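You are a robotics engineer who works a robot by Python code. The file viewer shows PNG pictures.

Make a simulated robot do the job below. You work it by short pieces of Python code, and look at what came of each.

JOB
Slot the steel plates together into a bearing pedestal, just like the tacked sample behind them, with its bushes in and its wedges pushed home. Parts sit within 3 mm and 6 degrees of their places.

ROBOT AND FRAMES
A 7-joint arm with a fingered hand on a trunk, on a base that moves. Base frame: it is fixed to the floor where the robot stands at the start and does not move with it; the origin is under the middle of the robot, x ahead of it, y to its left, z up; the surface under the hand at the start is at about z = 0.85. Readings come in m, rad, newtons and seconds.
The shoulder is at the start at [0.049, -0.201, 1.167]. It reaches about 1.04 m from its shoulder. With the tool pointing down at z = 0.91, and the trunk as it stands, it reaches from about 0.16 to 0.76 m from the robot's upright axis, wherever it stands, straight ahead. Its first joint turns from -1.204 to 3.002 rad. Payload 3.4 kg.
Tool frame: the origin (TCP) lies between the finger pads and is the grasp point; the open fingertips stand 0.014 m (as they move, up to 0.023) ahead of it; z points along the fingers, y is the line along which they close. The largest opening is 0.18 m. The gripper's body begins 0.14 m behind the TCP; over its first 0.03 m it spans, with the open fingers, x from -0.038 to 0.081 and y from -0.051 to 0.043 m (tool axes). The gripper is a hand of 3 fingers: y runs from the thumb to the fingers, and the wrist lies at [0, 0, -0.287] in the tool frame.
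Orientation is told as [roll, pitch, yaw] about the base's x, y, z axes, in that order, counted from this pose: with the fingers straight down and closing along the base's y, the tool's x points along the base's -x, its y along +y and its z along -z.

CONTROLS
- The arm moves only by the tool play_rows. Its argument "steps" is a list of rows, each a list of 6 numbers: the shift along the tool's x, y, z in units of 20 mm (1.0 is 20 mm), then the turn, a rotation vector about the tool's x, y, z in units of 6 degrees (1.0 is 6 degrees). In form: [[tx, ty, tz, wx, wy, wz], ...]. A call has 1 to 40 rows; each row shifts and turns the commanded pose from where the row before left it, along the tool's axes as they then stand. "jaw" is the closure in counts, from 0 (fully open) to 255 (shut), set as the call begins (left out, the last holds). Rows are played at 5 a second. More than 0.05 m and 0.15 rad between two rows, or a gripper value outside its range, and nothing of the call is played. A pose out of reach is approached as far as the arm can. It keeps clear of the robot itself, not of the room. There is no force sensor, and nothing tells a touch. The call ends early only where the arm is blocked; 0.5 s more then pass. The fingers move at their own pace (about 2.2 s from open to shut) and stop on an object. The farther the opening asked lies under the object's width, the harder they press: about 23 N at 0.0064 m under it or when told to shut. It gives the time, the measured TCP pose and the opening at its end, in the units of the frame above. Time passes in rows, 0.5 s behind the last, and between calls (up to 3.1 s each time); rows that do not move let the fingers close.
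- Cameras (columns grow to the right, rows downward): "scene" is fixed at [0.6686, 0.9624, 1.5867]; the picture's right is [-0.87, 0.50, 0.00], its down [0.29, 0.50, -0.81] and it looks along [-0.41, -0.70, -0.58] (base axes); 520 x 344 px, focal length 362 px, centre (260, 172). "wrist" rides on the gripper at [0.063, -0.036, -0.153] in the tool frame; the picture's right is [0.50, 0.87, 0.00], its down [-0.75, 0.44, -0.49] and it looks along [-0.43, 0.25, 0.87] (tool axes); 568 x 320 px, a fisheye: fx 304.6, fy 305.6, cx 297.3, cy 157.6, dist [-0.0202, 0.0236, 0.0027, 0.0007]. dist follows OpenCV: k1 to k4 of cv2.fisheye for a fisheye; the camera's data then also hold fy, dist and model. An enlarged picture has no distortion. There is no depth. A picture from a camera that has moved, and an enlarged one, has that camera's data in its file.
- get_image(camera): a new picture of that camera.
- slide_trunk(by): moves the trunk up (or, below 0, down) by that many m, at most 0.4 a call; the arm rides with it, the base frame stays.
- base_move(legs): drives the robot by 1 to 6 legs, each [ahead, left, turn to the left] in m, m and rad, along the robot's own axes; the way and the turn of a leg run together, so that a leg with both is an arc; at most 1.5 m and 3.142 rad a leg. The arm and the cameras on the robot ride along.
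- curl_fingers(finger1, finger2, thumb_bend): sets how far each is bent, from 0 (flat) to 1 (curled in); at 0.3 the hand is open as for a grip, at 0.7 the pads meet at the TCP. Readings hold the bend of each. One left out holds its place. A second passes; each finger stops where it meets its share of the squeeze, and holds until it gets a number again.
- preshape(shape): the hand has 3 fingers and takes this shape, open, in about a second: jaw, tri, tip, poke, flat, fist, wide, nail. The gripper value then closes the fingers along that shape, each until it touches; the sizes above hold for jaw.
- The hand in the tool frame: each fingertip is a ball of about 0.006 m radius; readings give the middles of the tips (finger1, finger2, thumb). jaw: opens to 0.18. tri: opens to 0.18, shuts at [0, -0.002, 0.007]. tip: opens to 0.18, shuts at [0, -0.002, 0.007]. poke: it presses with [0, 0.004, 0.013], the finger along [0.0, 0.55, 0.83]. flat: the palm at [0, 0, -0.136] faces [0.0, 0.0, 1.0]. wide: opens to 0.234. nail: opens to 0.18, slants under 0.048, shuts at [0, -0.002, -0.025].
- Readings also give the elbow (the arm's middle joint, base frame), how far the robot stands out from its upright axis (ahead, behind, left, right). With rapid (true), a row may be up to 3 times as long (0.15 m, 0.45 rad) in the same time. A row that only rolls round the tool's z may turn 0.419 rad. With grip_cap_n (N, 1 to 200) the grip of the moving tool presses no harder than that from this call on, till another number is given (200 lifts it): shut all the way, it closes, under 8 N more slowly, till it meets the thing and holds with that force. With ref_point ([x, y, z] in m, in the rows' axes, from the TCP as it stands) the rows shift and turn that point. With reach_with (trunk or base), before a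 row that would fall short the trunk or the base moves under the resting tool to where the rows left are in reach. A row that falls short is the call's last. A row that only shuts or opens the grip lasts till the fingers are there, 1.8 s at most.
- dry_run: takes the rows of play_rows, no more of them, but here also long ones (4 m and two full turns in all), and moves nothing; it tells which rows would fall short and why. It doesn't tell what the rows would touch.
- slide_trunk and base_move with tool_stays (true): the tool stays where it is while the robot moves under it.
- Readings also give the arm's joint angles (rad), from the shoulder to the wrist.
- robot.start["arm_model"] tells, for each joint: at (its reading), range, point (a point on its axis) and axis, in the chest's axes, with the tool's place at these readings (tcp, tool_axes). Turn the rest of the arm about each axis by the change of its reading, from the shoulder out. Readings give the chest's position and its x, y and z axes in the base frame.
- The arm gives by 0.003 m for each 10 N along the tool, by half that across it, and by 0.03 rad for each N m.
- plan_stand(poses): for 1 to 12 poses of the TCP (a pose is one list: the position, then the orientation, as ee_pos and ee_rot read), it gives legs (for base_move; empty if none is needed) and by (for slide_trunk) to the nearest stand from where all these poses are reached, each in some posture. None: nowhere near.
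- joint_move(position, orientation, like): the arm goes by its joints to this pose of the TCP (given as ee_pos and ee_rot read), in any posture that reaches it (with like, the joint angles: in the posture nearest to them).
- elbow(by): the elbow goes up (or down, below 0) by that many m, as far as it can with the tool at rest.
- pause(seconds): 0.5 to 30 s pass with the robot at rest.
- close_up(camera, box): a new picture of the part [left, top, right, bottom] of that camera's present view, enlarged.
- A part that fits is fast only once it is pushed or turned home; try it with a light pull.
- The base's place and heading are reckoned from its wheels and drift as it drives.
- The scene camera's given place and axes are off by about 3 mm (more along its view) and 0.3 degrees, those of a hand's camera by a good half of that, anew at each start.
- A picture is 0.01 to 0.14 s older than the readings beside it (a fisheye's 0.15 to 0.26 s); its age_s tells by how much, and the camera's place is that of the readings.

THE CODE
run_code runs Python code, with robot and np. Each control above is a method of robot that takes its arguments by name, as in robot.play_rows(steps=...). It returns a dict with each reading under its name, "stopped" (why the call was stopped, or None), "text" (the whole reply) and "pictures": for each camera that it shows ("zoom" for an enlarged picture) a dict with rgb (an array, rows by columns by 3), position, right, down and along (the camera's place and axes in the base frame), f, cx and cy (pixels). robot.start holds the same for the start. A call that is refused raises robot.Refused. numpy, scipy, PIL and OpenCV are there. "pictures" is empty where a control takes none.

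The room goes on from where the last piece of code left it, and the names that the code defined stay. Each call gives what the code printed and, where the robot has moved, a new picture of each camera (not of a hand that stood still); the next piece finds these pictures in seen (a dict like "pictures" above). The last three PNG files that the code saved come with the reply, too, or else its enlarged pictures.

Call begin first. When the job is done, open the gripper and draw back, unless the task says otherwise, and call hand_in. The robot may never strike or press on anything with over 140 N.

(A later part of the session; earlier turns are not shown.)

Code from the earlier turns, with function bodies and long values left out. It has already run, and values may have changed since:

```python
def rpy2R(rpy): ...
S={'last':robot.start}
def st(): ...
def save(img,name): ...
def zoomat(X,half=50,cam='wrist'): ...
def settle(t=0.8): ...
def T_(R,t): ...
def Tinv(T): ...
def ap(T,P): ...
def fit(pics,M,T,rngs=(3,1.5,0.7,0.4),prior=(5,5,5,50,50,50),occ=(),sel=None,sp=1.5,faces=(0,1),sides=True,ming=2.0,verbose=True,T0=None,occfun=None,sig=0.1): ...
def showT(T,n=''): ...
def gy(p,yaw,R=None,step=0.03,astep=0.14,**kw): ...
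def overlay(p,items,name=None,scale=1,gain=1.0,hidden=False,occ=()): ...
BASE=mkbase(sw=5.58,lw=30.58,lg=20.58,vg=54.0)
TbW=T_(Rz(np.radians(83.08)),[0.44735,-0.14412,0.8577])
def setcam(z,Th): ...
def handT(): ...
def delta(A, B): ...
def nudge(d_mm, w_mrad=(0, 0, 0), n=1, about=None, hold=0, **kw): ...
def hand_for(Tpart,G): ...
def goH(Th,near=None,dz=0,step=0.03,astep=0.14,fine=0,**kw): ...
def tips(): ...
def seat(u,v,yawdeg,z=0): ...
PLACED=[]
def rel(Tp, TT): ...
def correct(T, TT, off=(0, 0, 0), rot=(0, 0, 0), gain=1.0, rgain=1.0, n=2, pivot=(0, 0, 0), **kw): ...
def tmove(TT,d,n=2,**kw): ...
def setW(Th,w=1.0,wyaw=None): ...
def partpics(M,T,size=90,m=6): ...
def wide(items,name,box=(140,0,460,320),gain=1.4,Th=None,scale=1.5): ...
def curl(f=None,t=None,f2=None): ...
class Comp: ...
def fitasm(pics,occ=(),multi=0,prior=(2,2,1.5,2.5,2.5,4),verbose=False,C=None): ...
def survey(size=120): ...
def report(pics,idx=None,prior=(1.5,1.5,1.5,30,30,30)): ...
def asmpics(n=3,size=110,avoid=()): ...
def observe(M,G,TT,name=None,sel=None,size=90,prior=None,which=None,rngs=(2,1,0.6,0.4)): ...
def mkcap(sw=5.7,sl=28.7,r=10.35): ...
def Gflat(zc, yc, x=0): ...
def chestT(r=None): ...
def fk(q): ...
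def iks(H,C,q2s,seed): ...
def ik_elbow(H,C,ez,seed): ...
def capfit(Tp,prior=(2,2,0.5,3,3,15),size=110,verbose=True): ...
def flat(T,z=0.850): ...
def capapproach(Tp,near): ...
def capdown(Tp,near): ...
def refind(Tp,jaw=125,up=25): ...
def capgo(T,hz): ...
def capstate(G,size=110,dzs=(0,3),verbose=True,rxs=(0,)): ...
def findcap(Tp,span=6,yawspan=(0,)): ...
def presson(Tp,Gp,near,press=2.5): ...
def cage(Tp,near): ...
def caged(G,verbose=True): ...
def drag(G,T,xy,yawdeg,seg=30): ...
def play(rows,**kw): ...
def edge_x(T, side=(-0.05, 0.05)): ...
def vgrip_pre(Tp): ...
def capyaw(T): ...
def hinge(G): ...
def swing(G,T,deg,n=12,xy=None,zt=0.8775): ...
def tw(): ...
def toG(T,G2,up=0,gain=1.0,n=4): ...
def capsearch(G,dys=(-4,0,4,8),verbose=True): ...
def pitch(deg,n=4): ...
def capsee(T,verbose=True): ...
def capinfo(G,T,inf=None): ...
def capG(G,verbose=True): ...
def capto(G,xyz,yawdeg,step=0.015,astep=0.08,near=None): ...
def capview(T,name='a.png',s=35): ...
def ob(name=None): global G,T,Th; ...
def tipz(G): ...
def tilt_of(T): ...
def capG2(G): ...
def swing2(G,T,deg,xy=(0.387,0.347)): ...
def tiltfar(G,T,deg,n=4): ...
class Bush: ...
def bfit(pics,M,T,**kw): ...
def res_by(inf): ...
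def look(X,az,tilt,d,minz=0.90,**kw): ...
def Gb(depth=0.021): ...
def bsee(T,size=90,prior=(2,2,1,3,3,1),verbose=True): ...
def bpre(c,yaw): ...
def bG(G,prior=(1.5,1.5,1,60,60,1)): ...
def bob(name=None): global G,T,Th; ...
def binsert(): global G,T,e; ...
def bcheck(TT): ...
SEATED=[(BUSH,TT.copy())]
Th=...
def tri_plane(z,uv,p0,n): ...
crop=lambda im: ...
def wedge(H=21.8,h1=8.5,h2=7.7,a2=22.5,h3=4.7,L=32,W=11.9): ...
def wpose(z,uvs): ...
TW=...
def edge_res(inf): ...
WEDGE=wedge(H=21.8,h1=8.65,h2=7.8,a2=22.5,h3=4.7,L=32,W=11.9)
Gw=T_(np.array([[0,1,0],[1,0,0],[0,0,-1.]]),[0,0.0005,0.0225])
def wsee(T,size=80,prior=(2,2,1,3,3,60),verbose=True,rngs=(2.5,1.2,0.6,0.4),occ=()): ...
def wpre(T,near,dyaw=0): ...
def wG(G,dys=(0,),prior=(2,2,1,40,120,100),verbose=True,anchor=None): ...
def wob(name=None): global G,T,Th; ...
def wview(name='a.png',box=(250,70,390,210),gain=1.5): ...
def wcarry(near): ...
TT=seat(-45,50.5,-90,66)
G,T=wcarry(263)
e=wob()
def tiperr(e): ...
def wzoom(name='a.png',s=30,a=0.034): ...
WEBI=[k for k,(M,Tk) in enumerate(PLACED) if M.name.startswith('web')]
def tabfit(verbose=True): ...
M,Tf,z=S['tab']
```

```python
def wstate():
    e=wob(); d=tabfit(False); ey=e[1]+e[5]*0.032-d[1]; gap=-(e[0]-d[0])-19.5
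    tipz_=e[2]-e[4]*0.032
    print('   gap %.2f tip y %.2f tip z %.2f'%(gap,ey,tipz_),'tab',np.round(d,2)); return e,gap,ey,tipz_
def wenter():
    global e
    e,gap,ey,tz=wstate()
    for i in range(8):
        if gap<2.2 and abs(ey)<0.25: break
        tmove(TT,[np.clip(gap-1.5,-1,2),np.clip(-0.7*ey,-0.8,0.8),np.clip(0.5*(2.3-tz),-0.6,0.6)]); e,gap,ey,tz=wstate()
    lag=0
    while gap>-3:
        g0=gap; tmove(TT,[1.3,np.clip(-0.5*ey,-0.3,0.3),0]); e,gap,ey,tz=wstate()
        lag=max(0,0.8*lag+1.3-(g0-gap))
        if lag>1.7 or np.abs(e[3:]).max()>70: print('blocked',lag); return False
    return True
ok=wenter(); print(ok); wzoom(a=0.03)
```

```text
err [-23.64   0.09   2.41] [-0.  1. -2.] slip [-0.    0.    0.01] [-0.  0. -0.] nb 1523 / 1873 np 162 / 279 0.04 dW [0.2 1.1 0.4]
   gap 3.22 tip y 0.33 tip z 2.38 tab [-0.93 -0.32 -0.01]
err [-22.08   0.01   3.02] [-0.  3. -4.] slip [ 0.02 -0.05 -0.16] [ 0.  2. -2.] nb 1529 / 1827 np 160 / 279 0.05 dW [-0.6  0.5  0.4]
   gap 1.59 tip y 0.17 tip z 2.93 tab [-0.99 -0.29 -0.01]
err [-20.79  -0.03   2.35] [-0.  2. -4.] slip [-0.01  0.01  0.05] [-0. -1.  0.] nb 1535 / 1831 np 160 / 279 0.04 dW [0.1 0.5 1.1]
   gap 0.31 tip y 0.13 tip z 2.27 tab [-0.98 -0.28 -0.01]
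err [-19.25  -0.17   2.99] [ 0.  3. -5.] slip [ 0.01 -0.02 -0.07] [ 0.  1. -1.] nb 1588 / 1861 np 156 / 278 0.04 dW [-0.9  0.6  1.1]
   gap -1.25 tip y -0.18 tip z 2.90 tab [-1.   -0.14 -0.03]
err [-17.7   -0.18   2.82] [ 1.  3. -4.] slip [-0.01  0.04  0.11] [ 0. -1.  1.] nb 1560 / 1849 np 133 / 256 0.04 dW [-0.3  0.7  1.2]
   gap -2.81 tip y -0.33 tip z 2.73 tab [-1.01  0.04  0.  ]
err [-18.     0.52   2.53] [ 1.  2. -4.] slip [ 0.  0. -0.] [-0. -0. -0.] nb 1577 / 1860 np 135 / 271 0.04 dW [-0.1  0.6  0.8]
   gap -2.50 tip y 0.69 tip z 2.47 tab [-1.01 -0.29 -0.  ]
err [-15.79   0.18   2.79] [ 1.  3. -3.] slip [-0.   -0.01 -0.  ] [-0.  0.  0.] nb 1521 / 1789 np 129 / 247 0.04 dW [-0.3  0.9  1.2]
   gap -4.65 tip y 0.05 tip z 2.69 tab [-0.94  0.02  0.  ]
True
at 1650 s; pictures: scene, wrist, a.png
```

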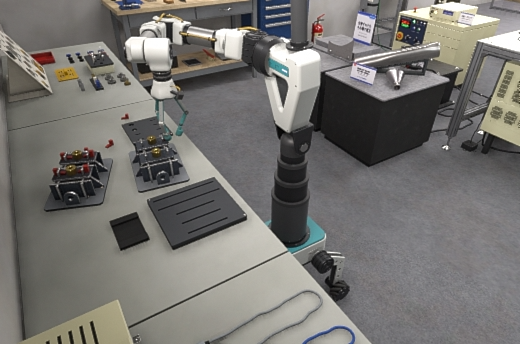

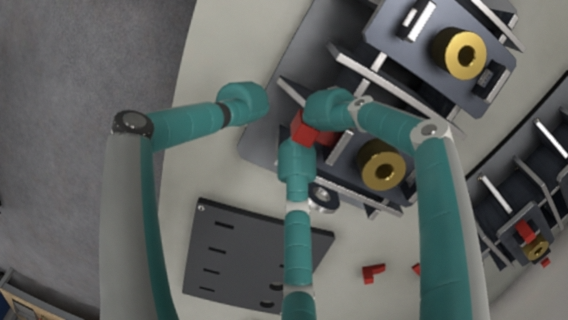

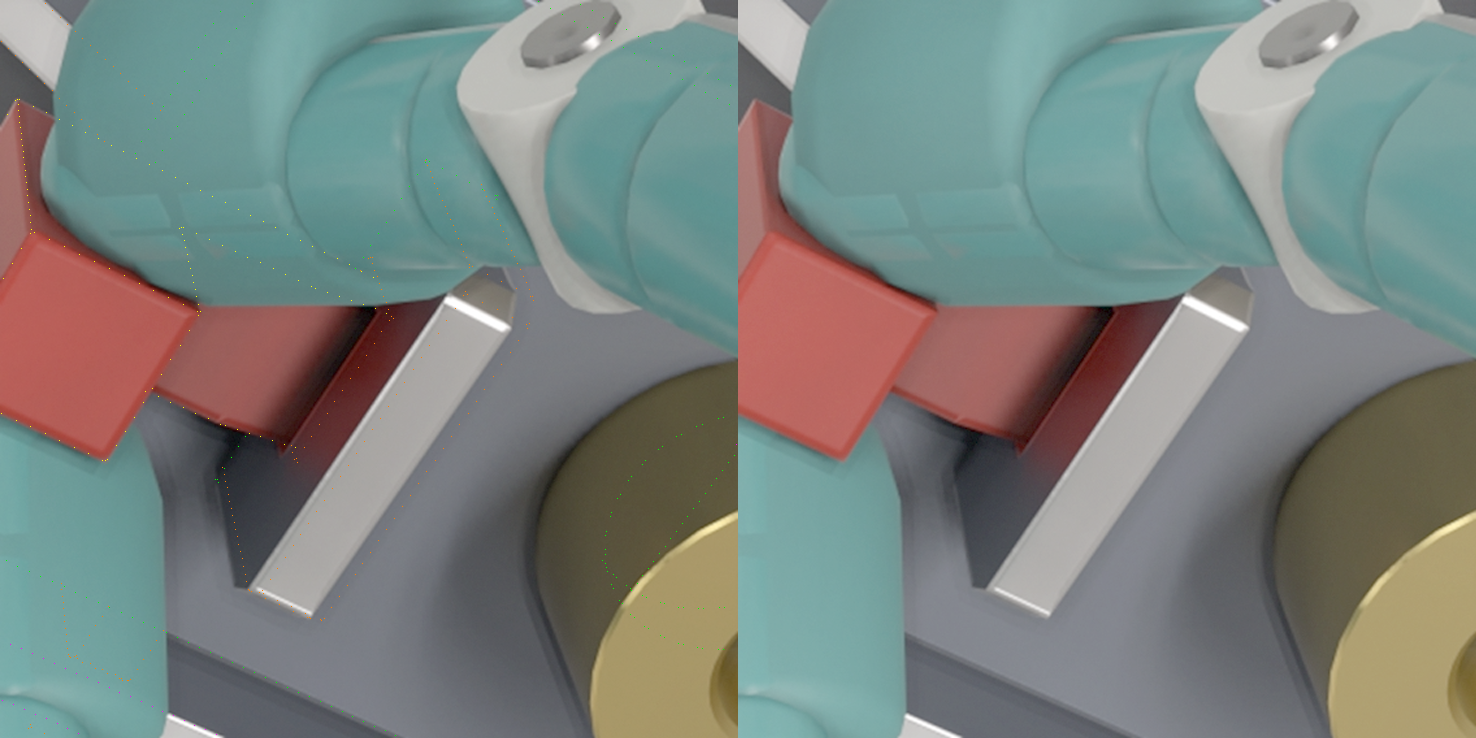

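```python
def wfeed():
    global e
    e,gap,ey,tz=wstate(); lag=0
    while gap>-10.2:
        g0=gap; dx=min(2.2,gap+11); tmove(TT,[dx,np.clip(-0.4*e[1],-0.3,0.3),np.clip(0.8*(1.2-e[2]),-1.2,0.5)]); e,gap,ey,tz=wstate()
        lag=max(0,0.8*lag+dx-(g0-gap))
        if lag>2.0 or np.abs(e[3:]).max()>70: print('blocked',lag); return False
    return True
ok=wfeed()
if ok:
    curl(0.657); settle(0.5)
    def wfree(T,name=None,prior=(3,1,1,20,40,40),dxs=(0,)):
        pp=partpics(WEDGE,T,90); pics=pp+asmpics(3,110,pp); Th,inf=fitasm(pics,[(WEDGE,T)]); best=None
        for dx in dxs:
            Tn,i2=fit(pp,WEDGE,T@T_(np.eye(3),[dx/1000,0,0]),prior=prior,rngs=(2,1,0.6,0.4),sp=0.5,occ=PLACED[6:8]+PLACED[11:13]+SEATED,verbose=False)
            if best is None or i2['n']>best[1]['n']: best=(Tn,i2)
        Tn,i2=best; e=rel(Tn,TT); print('free wedge',np.round(e[:3],2),np.round(e[3:]),i2['n'],'/',i2['nv'],'asm',inf['n'],'/',len(inf['res']),'dW',np.round(delta(pics[0]['Th'] if 0 else S['W']@S['Hr'],Th),1)); return Tn,Th
    T,Th=wfree(T); 
wzoom(a=0.02,s=36)
```

```text
err [-15.8    0.18   2.81] [ 1.  3. -3.] slip [-0.    0.    0.01] [ 0.  0. -0.] nb 1514 / 1781 np 129 / 247 0.04 dW [-0.3  0.9  1.2]
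   gap -4.64 tip y 0.05 tip z 2.69 tab [-0.94  0.02  0.  ]
err [-13.69   0.16   2.28] [ 1.  3. -3.] slip [-0.  0.  0.] [0. 0. 0.] nb 1515 / 1747 np 124 / 238 0.04 dW [0.4 1.7 0.8]
   gap -6.81 tip y 0.02 tip z 2.18 tab [-1.01  0.04  0.  ]
err [-11.83  -0.25   0.5 ] [ 1. -4. -2.] slip [ 0.07 -0.18 -0.09] [ 2. -7. -0.] nb 1503 / 1842 np 127 / 232 0.05 dW [ 0.3 -0.3  1. ]
   gap -7.68 tip y -0.41 tip z 0.63 tab [-0.01  0.08  0.02]
err [-9.29 -0.61  0.65] [ 2. -3.  3.] slip [-0.06  0.1   0.03] [1. 2. 5.] nb 1471 / 1745 np 121 / 218 0.05 dW [-0.6  0.3  0.2]
   gap -10.30 tip y -0.68 tip z 0.75 tab [-0.09  0.16  0.01]
curl 0.657 None [0.65, 0.65, 0.61] None w 0.0234 tips [[14.5, 7.9, 6.7], [-15.2, 8.9, 7.1], [-0.6, -26.9, 7.1]]
free wedge [-8.18 -1.12  0.87] [-3. -4. 42.] 246 / 325 asm 1517 / 1808 dW [-0.8  0.3  0.2  1.2  0.8  0.7]
at 1655 s; pictures: scene, wrist, a.png
```

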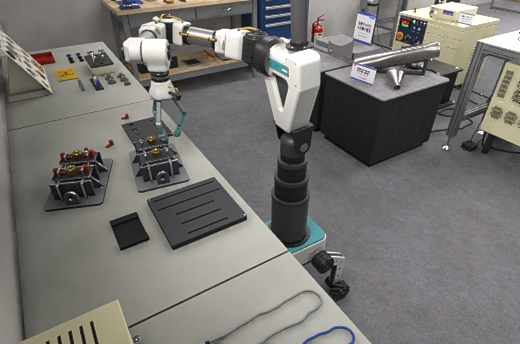

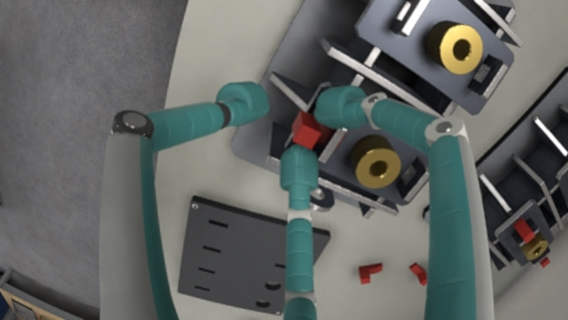

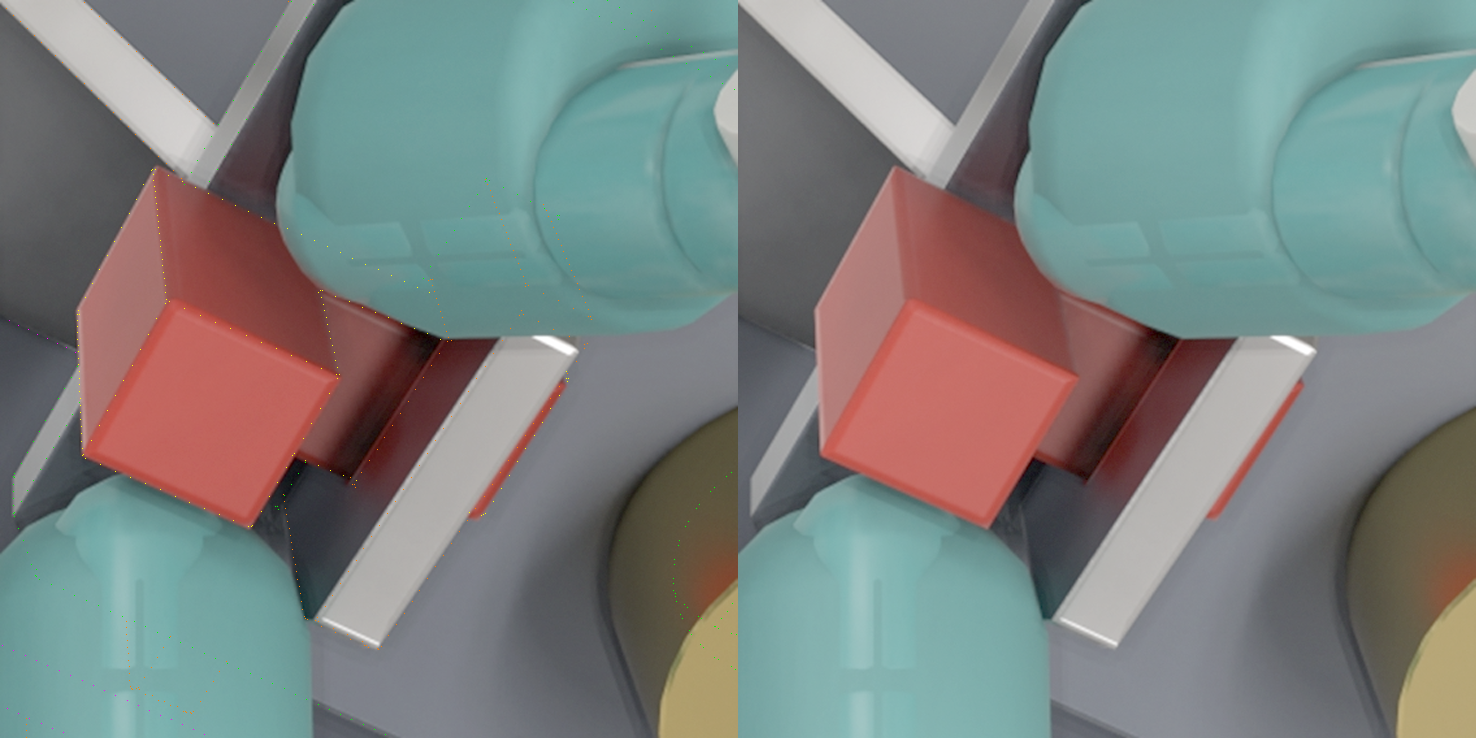

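```python
Gp=T_(Gw[:3,:3],[0,-0.012,0.018])
nudge([0,0,16],n=3); settle(0.5); curl(0.55,0.575)
def handto(D,n=3,tol=0.7,it=3,up=0):
    # servo the hand to world pose D using the assembly as reference
    global Th,T
    for i in range(it):
        d=delta(Th,D); d[2]+=up
        if np.abs(d[:3]).max()<tol: break
        nudge(d[:3]*0.9,d[3:]*0.7*(np.abs(d[3:]).max()>10),n=max(n,int(np.linalg.norm(d[:3])/5))); settle(0.6); T,Th=wfree(T)
T,Th=wfree(T)
handto(hand_for(TT,Gp),up=14,it=1); handto(hand_for(TT,Gp)); print(np.round(delta(Th,hand_for(TT,Gp)),1))
play([[0.]*6],grip_cap_n=8)
for t in (0.60,0.62,0.64):
    curl(t=t); T,Th=wfree(T,dxs=(0,2.5,5))
wzoom(a=0.02,s=36)
```

```text
curl 0.55 0.575 [0.55, 0.55, 0.57] None w 0.05 tips [[34.0, 20.2, 7.2], [-35.3, 19.3, 7.8], [-0.3, -35.1, 7.3]]
free wedge [-8.16 -0.82  1.22] [ 2.  0. 21.] 253 / 331 asm 1592 / 1930 dW [-0.8  0.2  0.7  1.8  0.6 -0.7]
free wedge [-7.89 -1.04  0.56] [ 4.  0. 23.] 302 / 341 asm 1440 / 1828 dW [ 0.6 -0.1  0.3 -0.3  2.  -0.7]
free wedge [-7.87 -0.92  0.56] [ 5. -0. 22.] 300 / 341 asm 1444 / 1756 dW [-0.   0.2 -0.2  0.   1.1 -1.5]
free wedge [-7.87 -1.06  0.36] [ 7. -0. 24.] 315 / 340 asm 1441 / 1734 dW [ 0.   0.4  0.3  0.2  1.5 -0.7]
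free wedge [-7.9  -0.92  0.76] [ 7. -1. 23.] 314 / 341 asm 1377 / 1764 dW [-1.  -0.2  0.7  0.9  0.7 -0.6]
[-0.   0.4 -0.1 -2.   3.7  2.2]
curl None 0.6 [0.55, 0.55, 0.6] None w 0.0447 tips [[34.0, 20.2, 7.2], [-35.3, 19.3, 7.8], [0.1, -29.7, 7.0]]
free wedge [-7.87 -0.9   0.53] [ 6.  1. 18.] 304 / 341 asm 1424 / 1712 dW [-0.2  0.5 -0.5 -0.2  0.8 -1.3]
curl None 0.62 [0.55, 0.55, 0.62] None w 0.0409 tips [[34.0, 20.2, 7.2], [-35.3, 19.3, 7.8], [-0.1, -25.1, 6.6]]
free wedge [-6.25 -0.87  0.4 ] [ 8.  2. 16.] 292 / 341 asm 1423 / 1698 dW [-0.1  0.5 -0.5 -0.2  1.1 -1.7]
curl None 0.64 [0.55, 0.55, 0.64] None w 0.0372 tips [[34.0, 20.2, 7.2], [-35.3, 19.3, 7.8], [0.1, -20.1, 6.2]]
free wedge [-1.59 -0.68  0.62] [ 5.  3. 20.] 289 / 339 asm 1368 / 1656 dW [-0.2  0.5 -0.5  0.2  1.4 -2.7]
at 1669 s; pictures: scene, wrist, a.png
```

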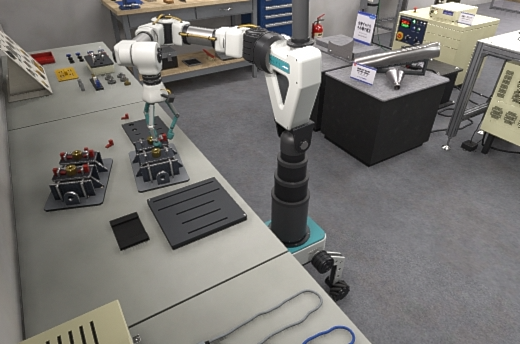

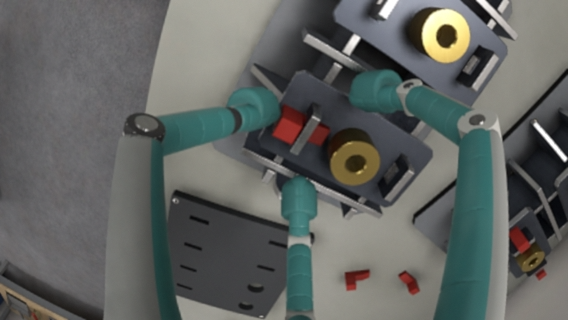

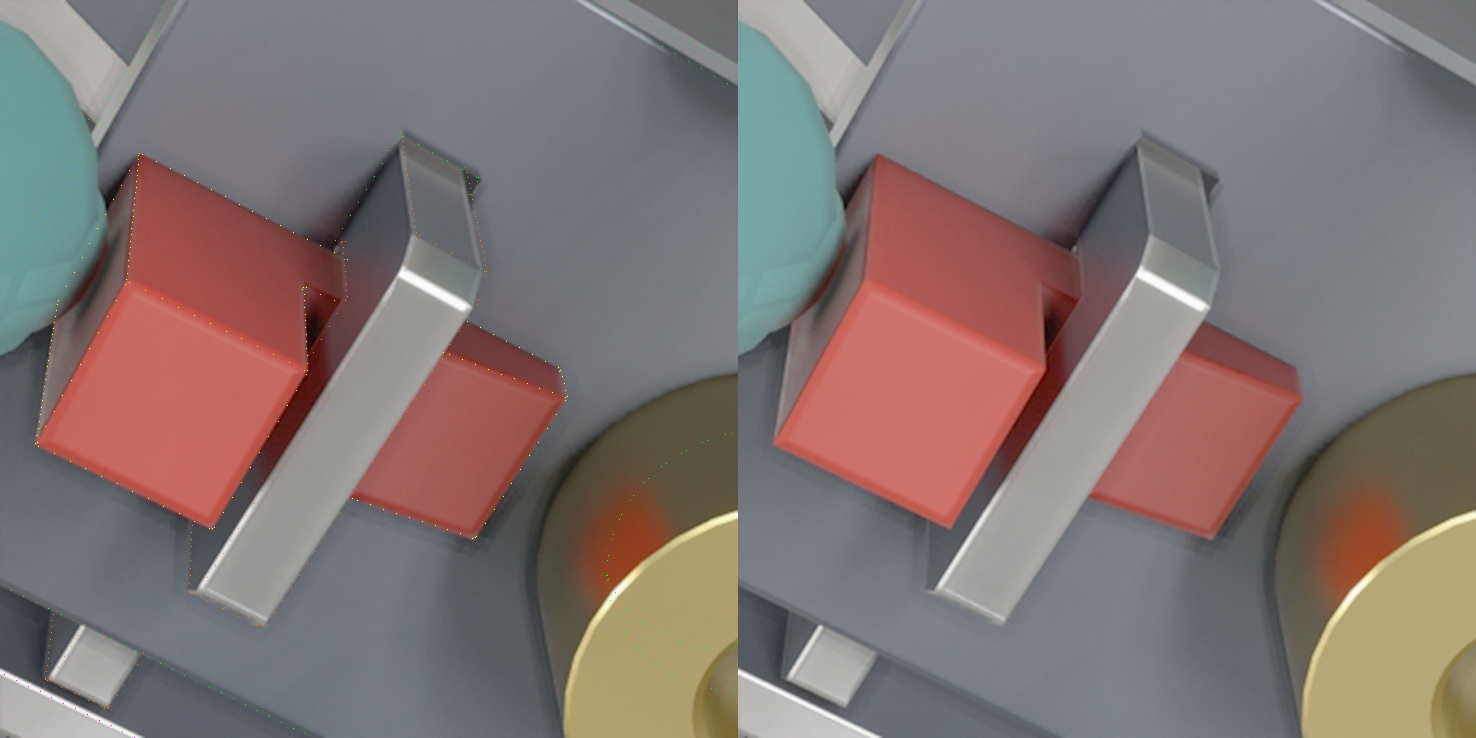

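```python
for t in (0.655,0.68):
    curl(t=t); T,Th=wfree(T,dxs=(0,1.5)); tabfit()
wzoom(a=0.02,s=36)
```

```text
curl None 0.655 [0.55, 0.55, 0.65] None w 0.0362 tips [[34.0, 20.2, 7.2], [-35.3, 19.3, 7.8], [-0.5, -17.6, 7.3]]
free wedge [ 0.1  -0.75  0.39] [-7. -0. 22.] 316 / 343 asm 1343 / 1639 dW [-0.2  0.6 -0.5  0.1  0.9 -2.7]
  tab off [-0.19 -0.22 -0.02] 204 / 230
curl None 0.68 [0.55, 0.55, 0.68] None w 0.0315 tips [[34.0, 20.2, 7.2], [-35.3, 19.3, 7.8], [0.6, -12.2, 7.5]]
free wedge [ 1.24 -0.42  0.82] [-6. -4.  1.] 282 / 329 asm 1228 / 1650 dW [-1.9  0.9 -0.1  1.3 -3.4 -0.9]
  tab off [ 0.44 -0.46  0.03] 184 / 225
at 1672 s; pictures: scene, wrist, a.png
```

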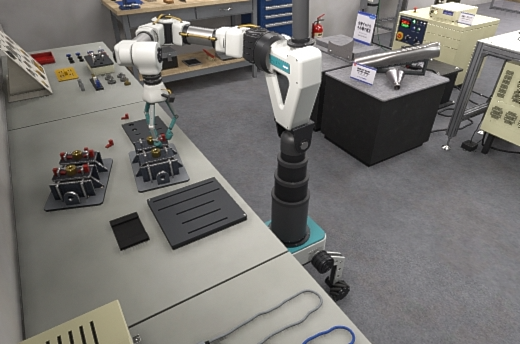

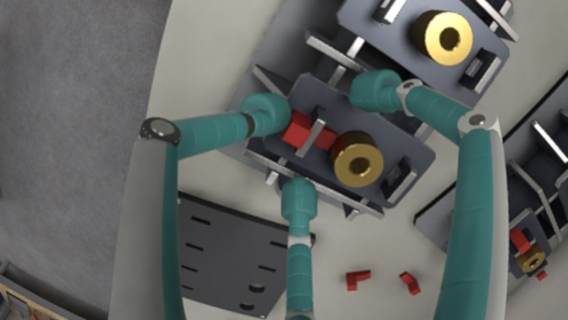

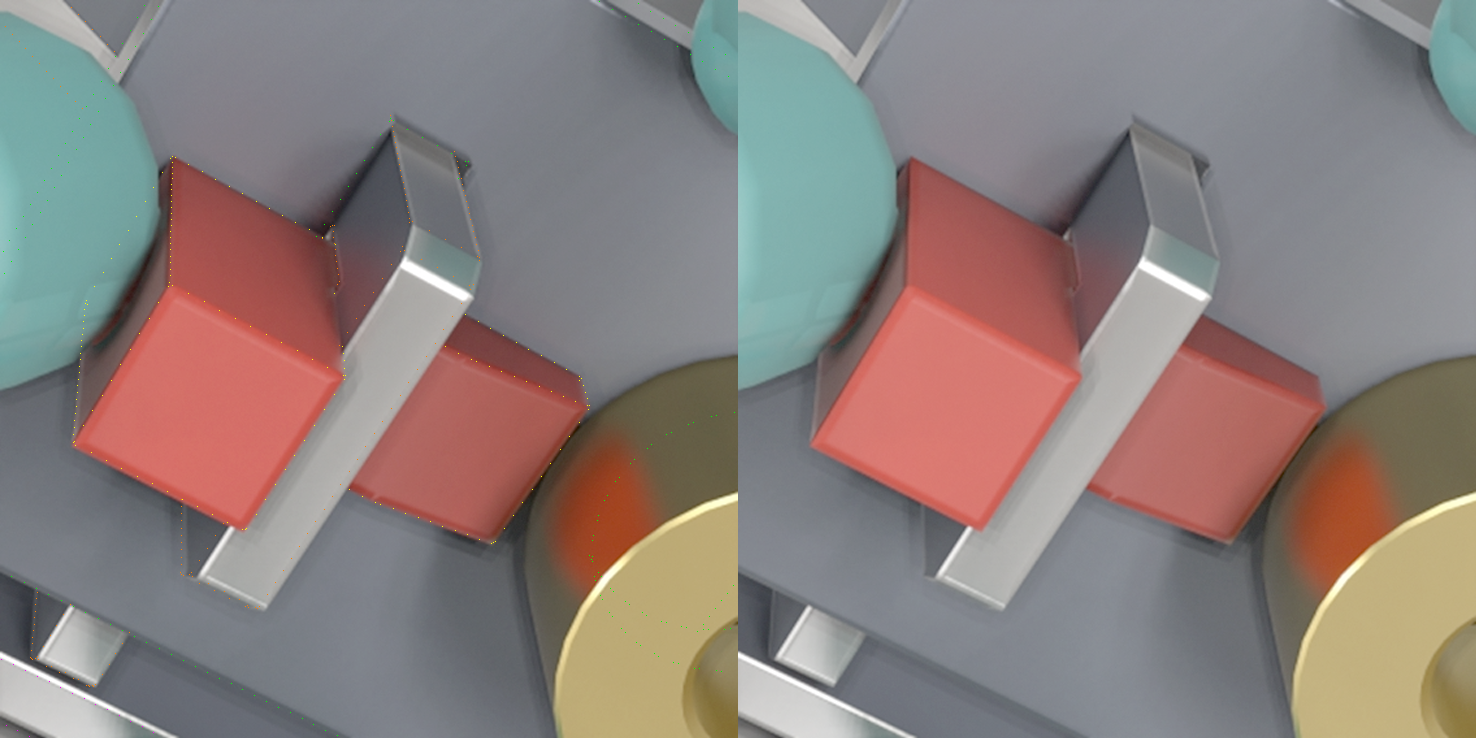

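```python
curl(t=0.58); T,Th=wfree(T); tabfit()
nudge([0,0,30],n=4); settle(0.6); T,Th=wfree(T)
SEATED.append((WEDGE,T.copy())); WDONE=[TT.copy()]
nudge([0,0,30],n=3); curl(0.45,0.45)
Th,pics=survey(); report(pics)
Tb_,inf=fit(pics,BASE,TbW,sel=lambda P,I:(I[:,2]==1),prior=(2,2,0.5,2,2,10),rngs=(2,1,0.6,0.4),occ=PLACED); print('base',np.round(rel(Tb_,TbW),2))
wide([(WEDGE,T),(BASE,TbW)]+PLACED,'a.png',Th=Th,box=(190,0,450,260))
```

```text
curl None 0.58 [0.55, 0.55, 0.57] None w 0.0499 tips [[34.0, 20.2, 7.2], [-35.3, 19.3, 7.8], [0.4, -36.3, 6.7]]
free wedge [ 0.71 -0.52  1.35] [ 1. -2.  6.] 310 / 344 asm 1482 / 1653 dW [-0.5  1.2  1.1  0.6  0.9 -2.3]
  tab off [ 0.02 -0.49  0.01] 210 / 223
free wedge [ 0.73 -0.49  1.53] [ 2. -2.  4.] 304 / 348 asm 1574 / 1843 dW [-0.   0.5  0.7  0.2  0.3 -1.3]
curl 0.45 0.45 [0.45, 0.45, 0.45] None w 0.0928 tips [[54.4, 30.5, 7.5], [-54.9, 30.9, 8.2], [0.5, -61.7, 7.6]]
best start 0 0 1831 / 2261 / 3420
dW [-0.5  2.1  1.  -1.2  0.3 -2.2]
0 gusset [0. 0. 0.] [0. 0. 0.] 0 / 0
1 gusset [0. 0. 0.] [0. 0. 0.] 0 / 0
2 gusset [0.39 0.17 0.32] [ 7. -3. -9.] 104 / 105
3 gusset [0. 0. 0.] [0. 0. 0.] 0 / 103
4 lug [-0.24 -0.71 -0.25] [-3.  2. -6.] 186 / 208
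5 lug [0. 0. 0.] [0. 0. 0.] 0 / 205
6 web [-0.54 -0.13 -0.17] [-2.  3.  2.] 433 / 743
7 web [ 0.35 -0.05  0.07] [ 1. -0.  1.] 376 / 742
8 cross [-0.08 -0.01 -1.08] [ 3.  3. -2.] 284 / 467
9 cross [-0.22 -0.34 -0.88] [-11.  -1.   0.] 359 / 383
10 cross [ 0.11 -0.07  0.1 ] [-1.  1.  1.] 106 / 407
11 cap [0.12 0.12 0.57] [  4. -17.   2.] 408 / 633
12 cap [ 0.76  0.03 -1.69] [ 2. -9. -1.] 276 / 636
base inl 211 / 265 / 449 rms 0.058 dx [-0.09  0.13  0.13 -0.31 -0.19  1.11] sd [0.05 0.11 0.13 1.7  1.49 0.64]
base [ 0.12  0.1   0.13 -0.23  0.29  1.11]
at 1679 s; pictures: scene, wrist, a.png
```

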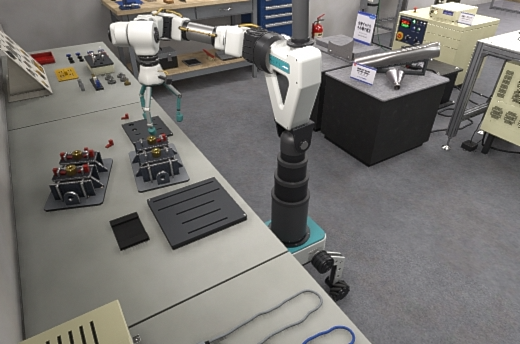

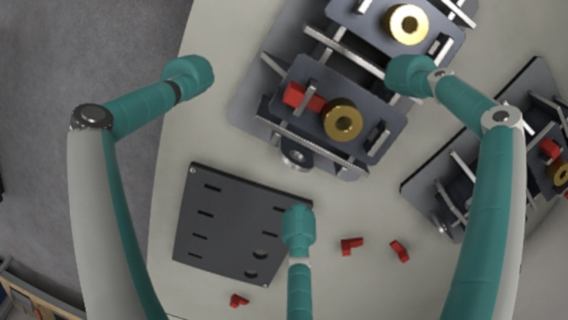

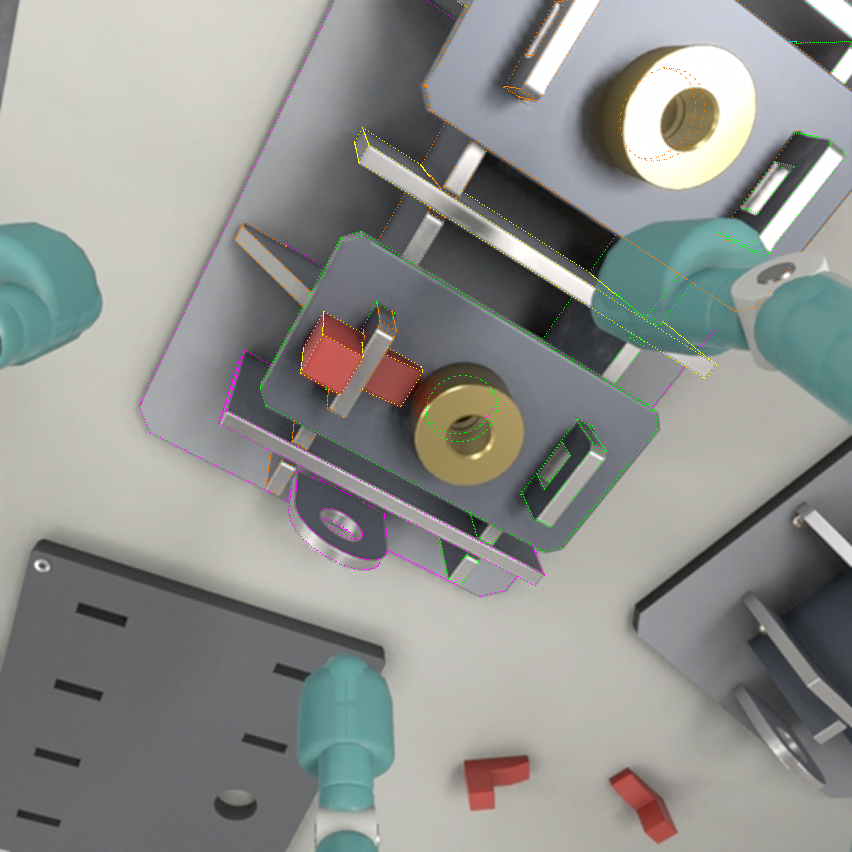

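```python
setW(Th,0.5)
def wpick(T,near,dyaw=0):
    G,T=wpre(T,near,dyaw); print(S['last']['elbow'])
    play([[0.]*6],grip_cap_n=12); settle(0.5)
    curl(0.655); curl(0.715)
    G=Gw.copy(); G[:3,3]=[0,-0.0025,Tinv(handT())@T@[0,0,0,1]@[0,0,1,0]]
    G,T=wG(G,(-2,0,2),prior=(2,2,0.5,10,10,100))
    nudge([0,0,5],n=3); settle(0.6); G,T=wG(G)
    nudge([0,0,20],n=3); settle(0.6); G,T=wG(G); tips(); wide([(WEDGE,T)],'a.png',box=(250,80,370,200))
    return G,T
gy([0.56,-0.33,1.03],150,rpy2R([0,0,np.radians(150)])); 
G,T=wpick(TW[2],67)
```

```text
W corr [-0.5  2.1  1.  -1.2  0.3 -2.2]
curl 0.635 0.61 [0.61, 0.61, 0.61] None w 0.031 tips [[23.4, 13.2, 6.9], [-22.2, 12.8, 8.2], [0.1, -27.4, 7.3]]
pos [0.6626, -0.3618, 0.9073] rot [0.0, -0.001, 1.173] w 0.0278 t 1689.6 q [1.635, 0.738, -1.539, 0.857, -1.595, 1.587, 0.527]
wedge [ 655.5 -366.5  849.9] [ -0.   -0.  156.9] G [ 0.1  0.5 57.3] [ 2.  1. -0.] 180 / 321
wedge [ 655.5 -366.   850.9] [ -0.  -0. 157.] G [-1.   1.5 38. ] [1. 1. 2.] 230 / 319
wedge [ 655.6 -366.8  850.6] [ -0.  -0. 157.] G [ 0.2  0.8 22.8] [2. 1. 1.] 272 / 319
[0.313, -0.4375, 1.1786]
curl 0.655 None [0.65, 0.65, 0.61] None w 0.0238 tips [[16.3, 9.6, 6.8], [-14.6, 9.4, 6.6], [-0.1, -25.9, 8.0]]
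curl 0.715 None [0.67, 0.69, 0.61] None w 0.0184 tips [[12.7, 4.0, 8.0], [-6.7, 4.0, 7.7], [-0.1, -25.9, 8.0]]
wedge [ 657.7 -369.4  851.1] [ -0.2  -0.2 156.4] G [ 1.9 -2.1 22.6] [-1. -2. -9.] 126 / 382 0.09
wedge [ 656.  -369.8  855.6] [ -4.4   1.6 162.5] G [ 2.  -2.2 22.9] [-76.  25.  99.] 193 / 384 0.04
wedge [ 656.8 -368.7  875.8] [ -4.7   1.4 162.7] G [ 1.7 -1.9 23.5] [-80.  22. 102.] 199 / 384 0.04
w 0.0179 tips [[13.2, 4.2, 7.6], [-7.1, 5.2, 7.2], [-0.1, -25.9, 8.0]]
at 1700 s; pictures: scene, wrist, a.png
```

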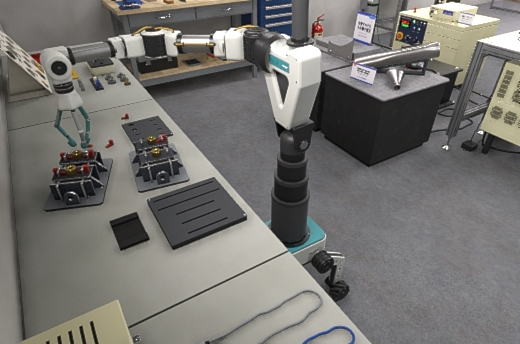

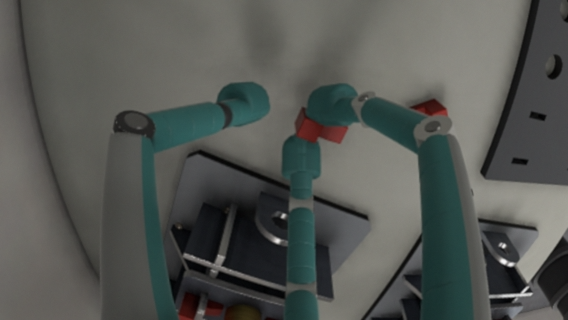

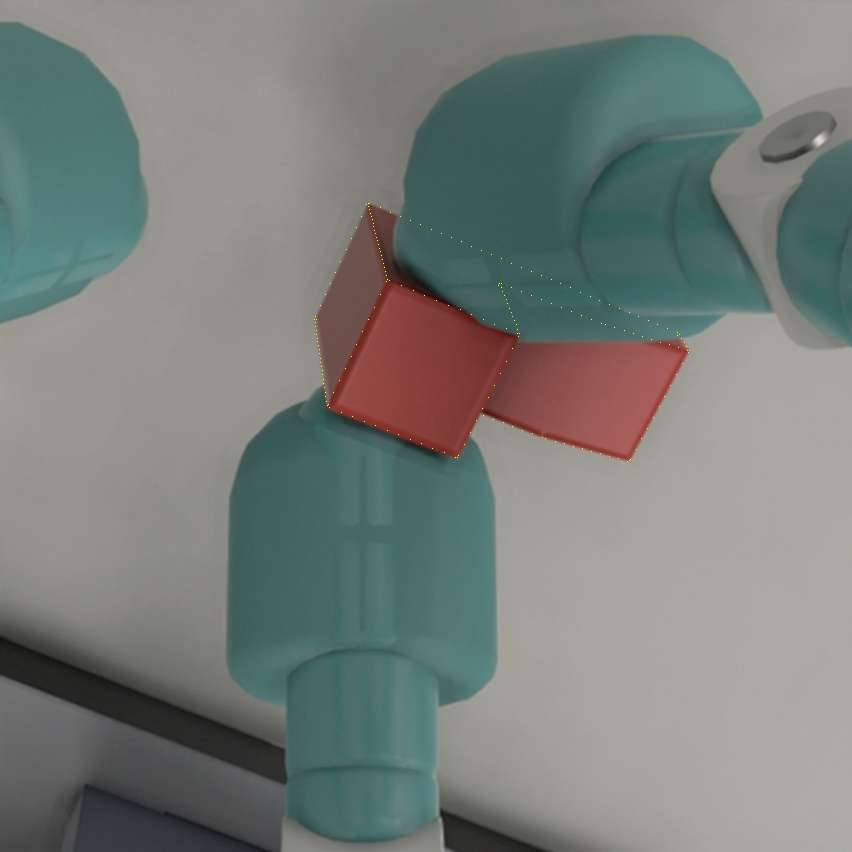

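```python
def wapproach(near):
    global G,T,Th,e
    G,T=wcarry(near); st(); print(S['last']['elbow'])
    goH(hand_for(TT@T_(np.eye(3),[-0.030,0,0.015]),G),step=0.01); settle(0.6)
    S['G0']=G.copy(); S['pprior']=(2,2,0.5,40,120,100)
    e=wob(); setW(Th)
    correct(T,TT,(-26,0,5),rgain=0.7,n=3); e=wob()
    correct(T,TT,(-23.5,0,2.3),rgain=0.7*(np.abs(e[3:]).max()>12),gain=0.9); wstate(); wzoom()
TT=seat(-45,-50.5,90,66); showT(TT); wapproach(80)
```

```text
t [ 492.06 -194.88  924.  ] rpy deg [  0.     0.   173.08]
wedge [ 522.3 -196.6  976.6] [ -0.3   0.3 173.6] G [ 1.7 -2.3 23. ] [-84.  34. 113.] 186 / 384 0.04
pos [0.527, -0.1885, 0.9993] rot [0.023, 0.08, 1.353] w 0.0179 t 1704.6 q [1.756, 0.73, -1.506, 1.494, -1.524, 1.799, 0.997]
[0.3079, -0.4357, 1.2328]
err [-29.48  -0.4   15.57] [ 7. -9.  0.] slip [ 0.16  0.02 -0.14] [ 3. -9.  3.] nb 1530 / 1808 np 116 / 280 0.07 dW [ 0.1 -0.1  0.7]
W corr [ 0.1 -0.1  0.7 -1.5  3.3 -1.5]
err [-27.04  -0.19   4.69] [-6.  6. -2.] slip [-0.14 -0.02  0.12] [-2.  9. -3.] nb 1311 / 1661 np 129 / 280 0.07 dW [ 0.3 -0.7  0.7]
err [-24.36   0.44   2.38] [-7.  5. -4.] slip [-0.1   0.03 -0.04] [-3.  2. -1.] nb 1440 / 1827 np 120 / 280 0.04 dW [-0.4 -0.3  0.7]
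   gap 4.82 tip y 0.07 tip z 2.23 tab [-0.04  0.24  0.02]
at 1710 s; pictures: scene, wrist, a.png
```

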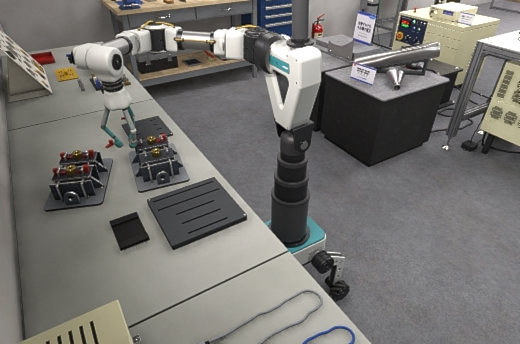

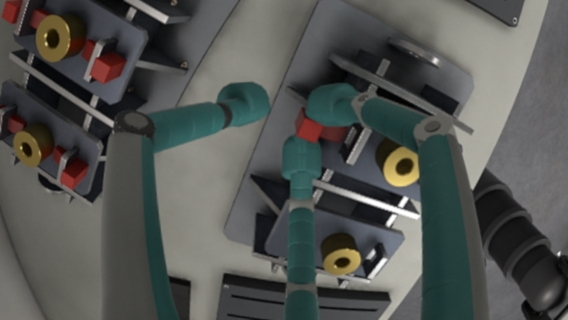

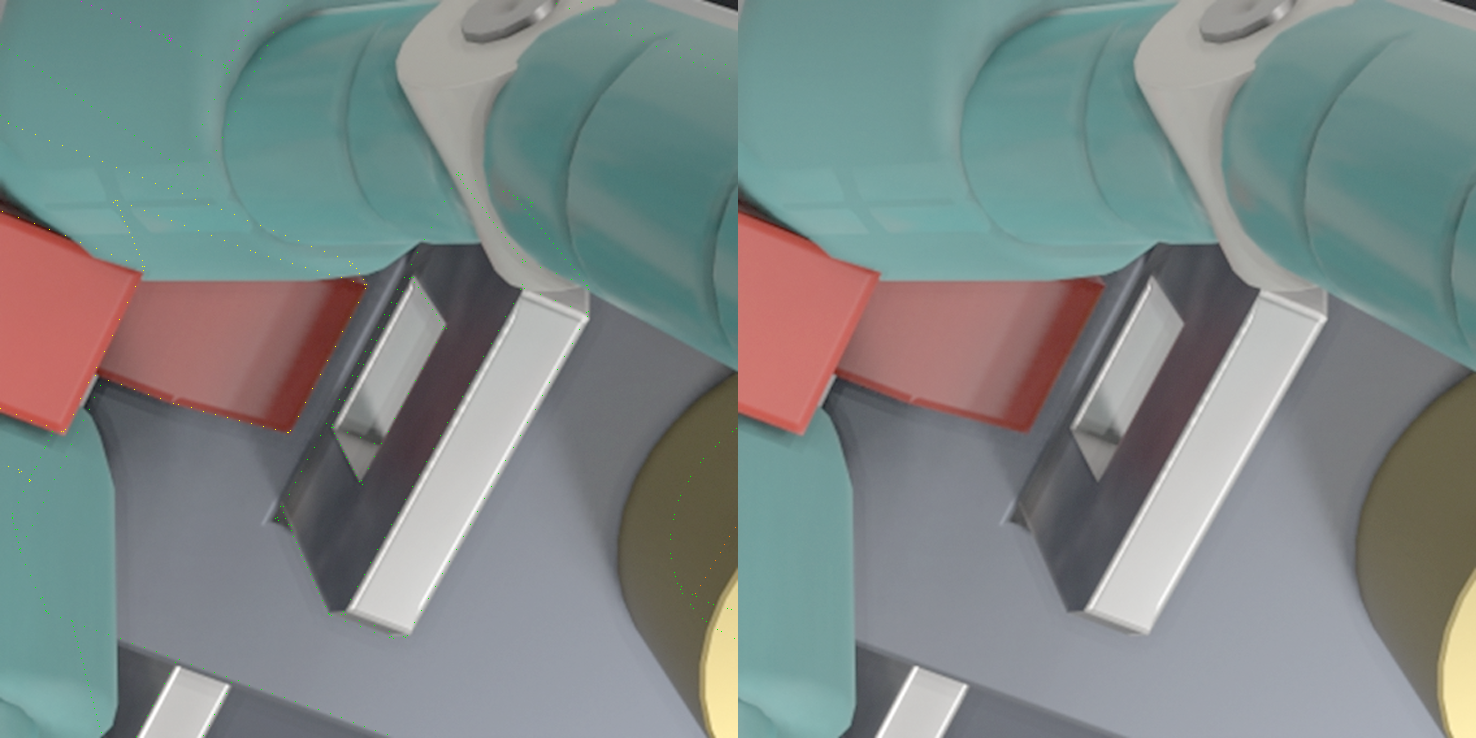

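```python
ok=wenter()
if ok: ok=wfeed()
print(ok); wzoom(a=0.024,s=34)
```

```text
err [-24.36   0.44   2.38] [-8.  4. -4.] slip [-0. -0. -0.] [-1. -0. -0.] nb 1413 / 1803 np 117 / 280 0.04 dW [-0.4 -0.3  0.7]
   gap 4.82 tip y 0.08 tip z 2.24 tab [-0.04  0.23  0.02]
err [-21.8    1.03   2.27] [-1. -6.  4.] slip [0.26 0.11 0.19] [  9. -15.   6.] nb 1403 / 1748 np 143 / 281 0.07 dW [ 0.7 -0.1  1.3]
   gap 2.17 tip y 1.04 tip z 2.47 tab [-0.13  0.11  0.03]
err [-20.57  -0.65   1.53] [-4.  5. -2.] slip [-0.2  -0.12 -0.11] [-5. 15. -5.] nb 1340 / 1684 np 138 / 280 0.07 dW [ 0.1 -0.4  0.9]
   gap 0.92 tip y -0.93 tip z 1.38 tab [-0.15  0.21 -0.01]
err [-22.07   0.41   3.63] [-7.  8. -2.] slip [-0.03  0.03 -0.03] [-1. -1.  0.] nb 1340 / 1775 np 143 / 280 0.07 dW [-0.6 -1.   2. ]
   gap 2.48 tip y 0.24 tip z 3.39 tab [-0.1   0.11  0.01]
err [-20.74   0.46   1.97] [-3.  9. -3.] slip [-0.03  0.05 -0.02] [ 3.  2. -2.] nb 1391 / 1842 np 127 / 280 0.04 dW [ 0.7 -0.3  1.2]
   gap 1.10 tip y 0.28 tip z 1.67 tab [-0.14  0.08  0.02]
err [-20.52  -0.19   2.55] [-8.  9. -3.] slip [ 0.   -0.05 -0.02] [-5. -1.  1.] nb 1318 / 1777 np 125 / 280 0.05 dW [-0.7  0.3  1.6]
   gap 0.90 tip y -0.35 tip z 2.28 tab [-0.12  0.08 -0.  ]
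err [-21.58   0.83   2.03] [-2. -4.  2.] slip [0.21 0.03 0.03] [  6. -11.   5.] nb 1335 / 1661 np 141 / 280 0.06 dW [-0.1 -0.7  1.6]
   gap 1.97 tip y 0.76 tip z 2.14 tab [-0.11  0.13  0.  ]
err [-21.51  -0.12   2.64] [-5. 10. -3.] slip [-0.18 -0.07 -0.  ] [-3. 13. -4.] nb 1326 / 1675 np 127 / 280 0.05 dW [ 0.5 -0.1  0.5]
   gap 1.88 tip y -0.33 tip z 2.32 tab [-0.13  0.13  0.01]
err [-20.5    0.99   3.28] [-3.  9. -4.] slip [-0.04  0.09 -0.01] [ 2. -1. -1.] nb 1347 / 1673 np 129 / 280 0.05 dW [ 0.8 -0.4  0.7]
   gap 0.88 tip y 0.78 tip z 2.99 tab [-0.12  0.08  0.02]
err [-19.3   -0.32   2.72] [-9.  9. -1.] slip [ 0.02 -0.09 -0.04] [-6. -1.  2.] nb 1272 / 1705 np 139 / 280 0.04 dW [-0.9 -0.8  0.3]
   gap -0.33 tip y -0.47 tip z 2.43 tab [-0.13  0.11  0.  ]
err [-18.71  -0.09   3.31] [-6.  9. -2.] slip [ 0.    0.01 -0.03] [ 3.  1. -1.] nb 1295 / 1623 np 143 / 280 0.04 dW [-0.3 -0.5  0.5]
   gap -0.90 tip y -0.29 tip z 3.03 tab [-0.1   0.12 -0.01]
err [-17.48   0.22   3.66] [-8.  6. -2.] slip [-0.02  0.05  0.17] [-3. -3.  1.] nb 1268 / 1597 np 119 / 253 0.04 dW [-0.  -0.3  0.5]
   gap -2.15 tip y 0.03 tip z 3.47 tab [-0.12  0.13  0.  ]
err [-15.82  -0.06   2.8 ] [-9.  2. -1.] slip [ 0.   -0.04 -0.01] [-3. -0.  1.] nb 1529 / 1902 np 118 / 247 0.04 dW [ 0.5 -0.4  0.8]
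   gap -3.82 tip y -0.29 tip z 2.75 tab [-0.14  0.21 -0.02]
err [-15.82  -0.03   2.81] [-7.  2. -1.] slip [-0.    0.02  0.  ] [ 2.  0. -0.] nb 1521 / 1902 np 120 / 247 0.04 dW [ 0.5 -0.4  0.8]
   gap -3.82 tip y -0.29 tip z 2.75 tab [-0.14  0.22 -0.02]
err [-13.74  -0.33   2.16] [-8.  2. -1.] slip [ 0.01 -0.01 -0.  ] [-0. -0. -0.] nb 1509 / 1878 np 120 / 239 0.04 dW [-0.3 -1.   0.1]
   gap -5.93 tip y -0.57 tip z 2.09 tab [-0.17  0.21 -0.01]
err [-11.84   0.36   2.02] [-8.  6. -1.] slip [-0.    0.01  0.01] [ 1.  0. -0.] nb 1441 / 1918 np 118 / 229 0.04 dW [ 0.1 -0.1  0.7]
   gap -7.83 tip y 0.22 tip z 1.83 tab [-0.17  0.12  0.01]
err [-9.37  0.26  0.95] [2. 4. 3.] slip [ 0.01  0.01 -0.29] [10. -2.  4.] nb 1436 / 1869 np 132 / 234 0.06 dW [-0.  -0.4  1.5]
   gap -10.28 tip y 0.21 tip z 0.81 tab [-0.15  0.14  0.  ]
True
at 1729 s; pictures: scene, wrist, a.png
```

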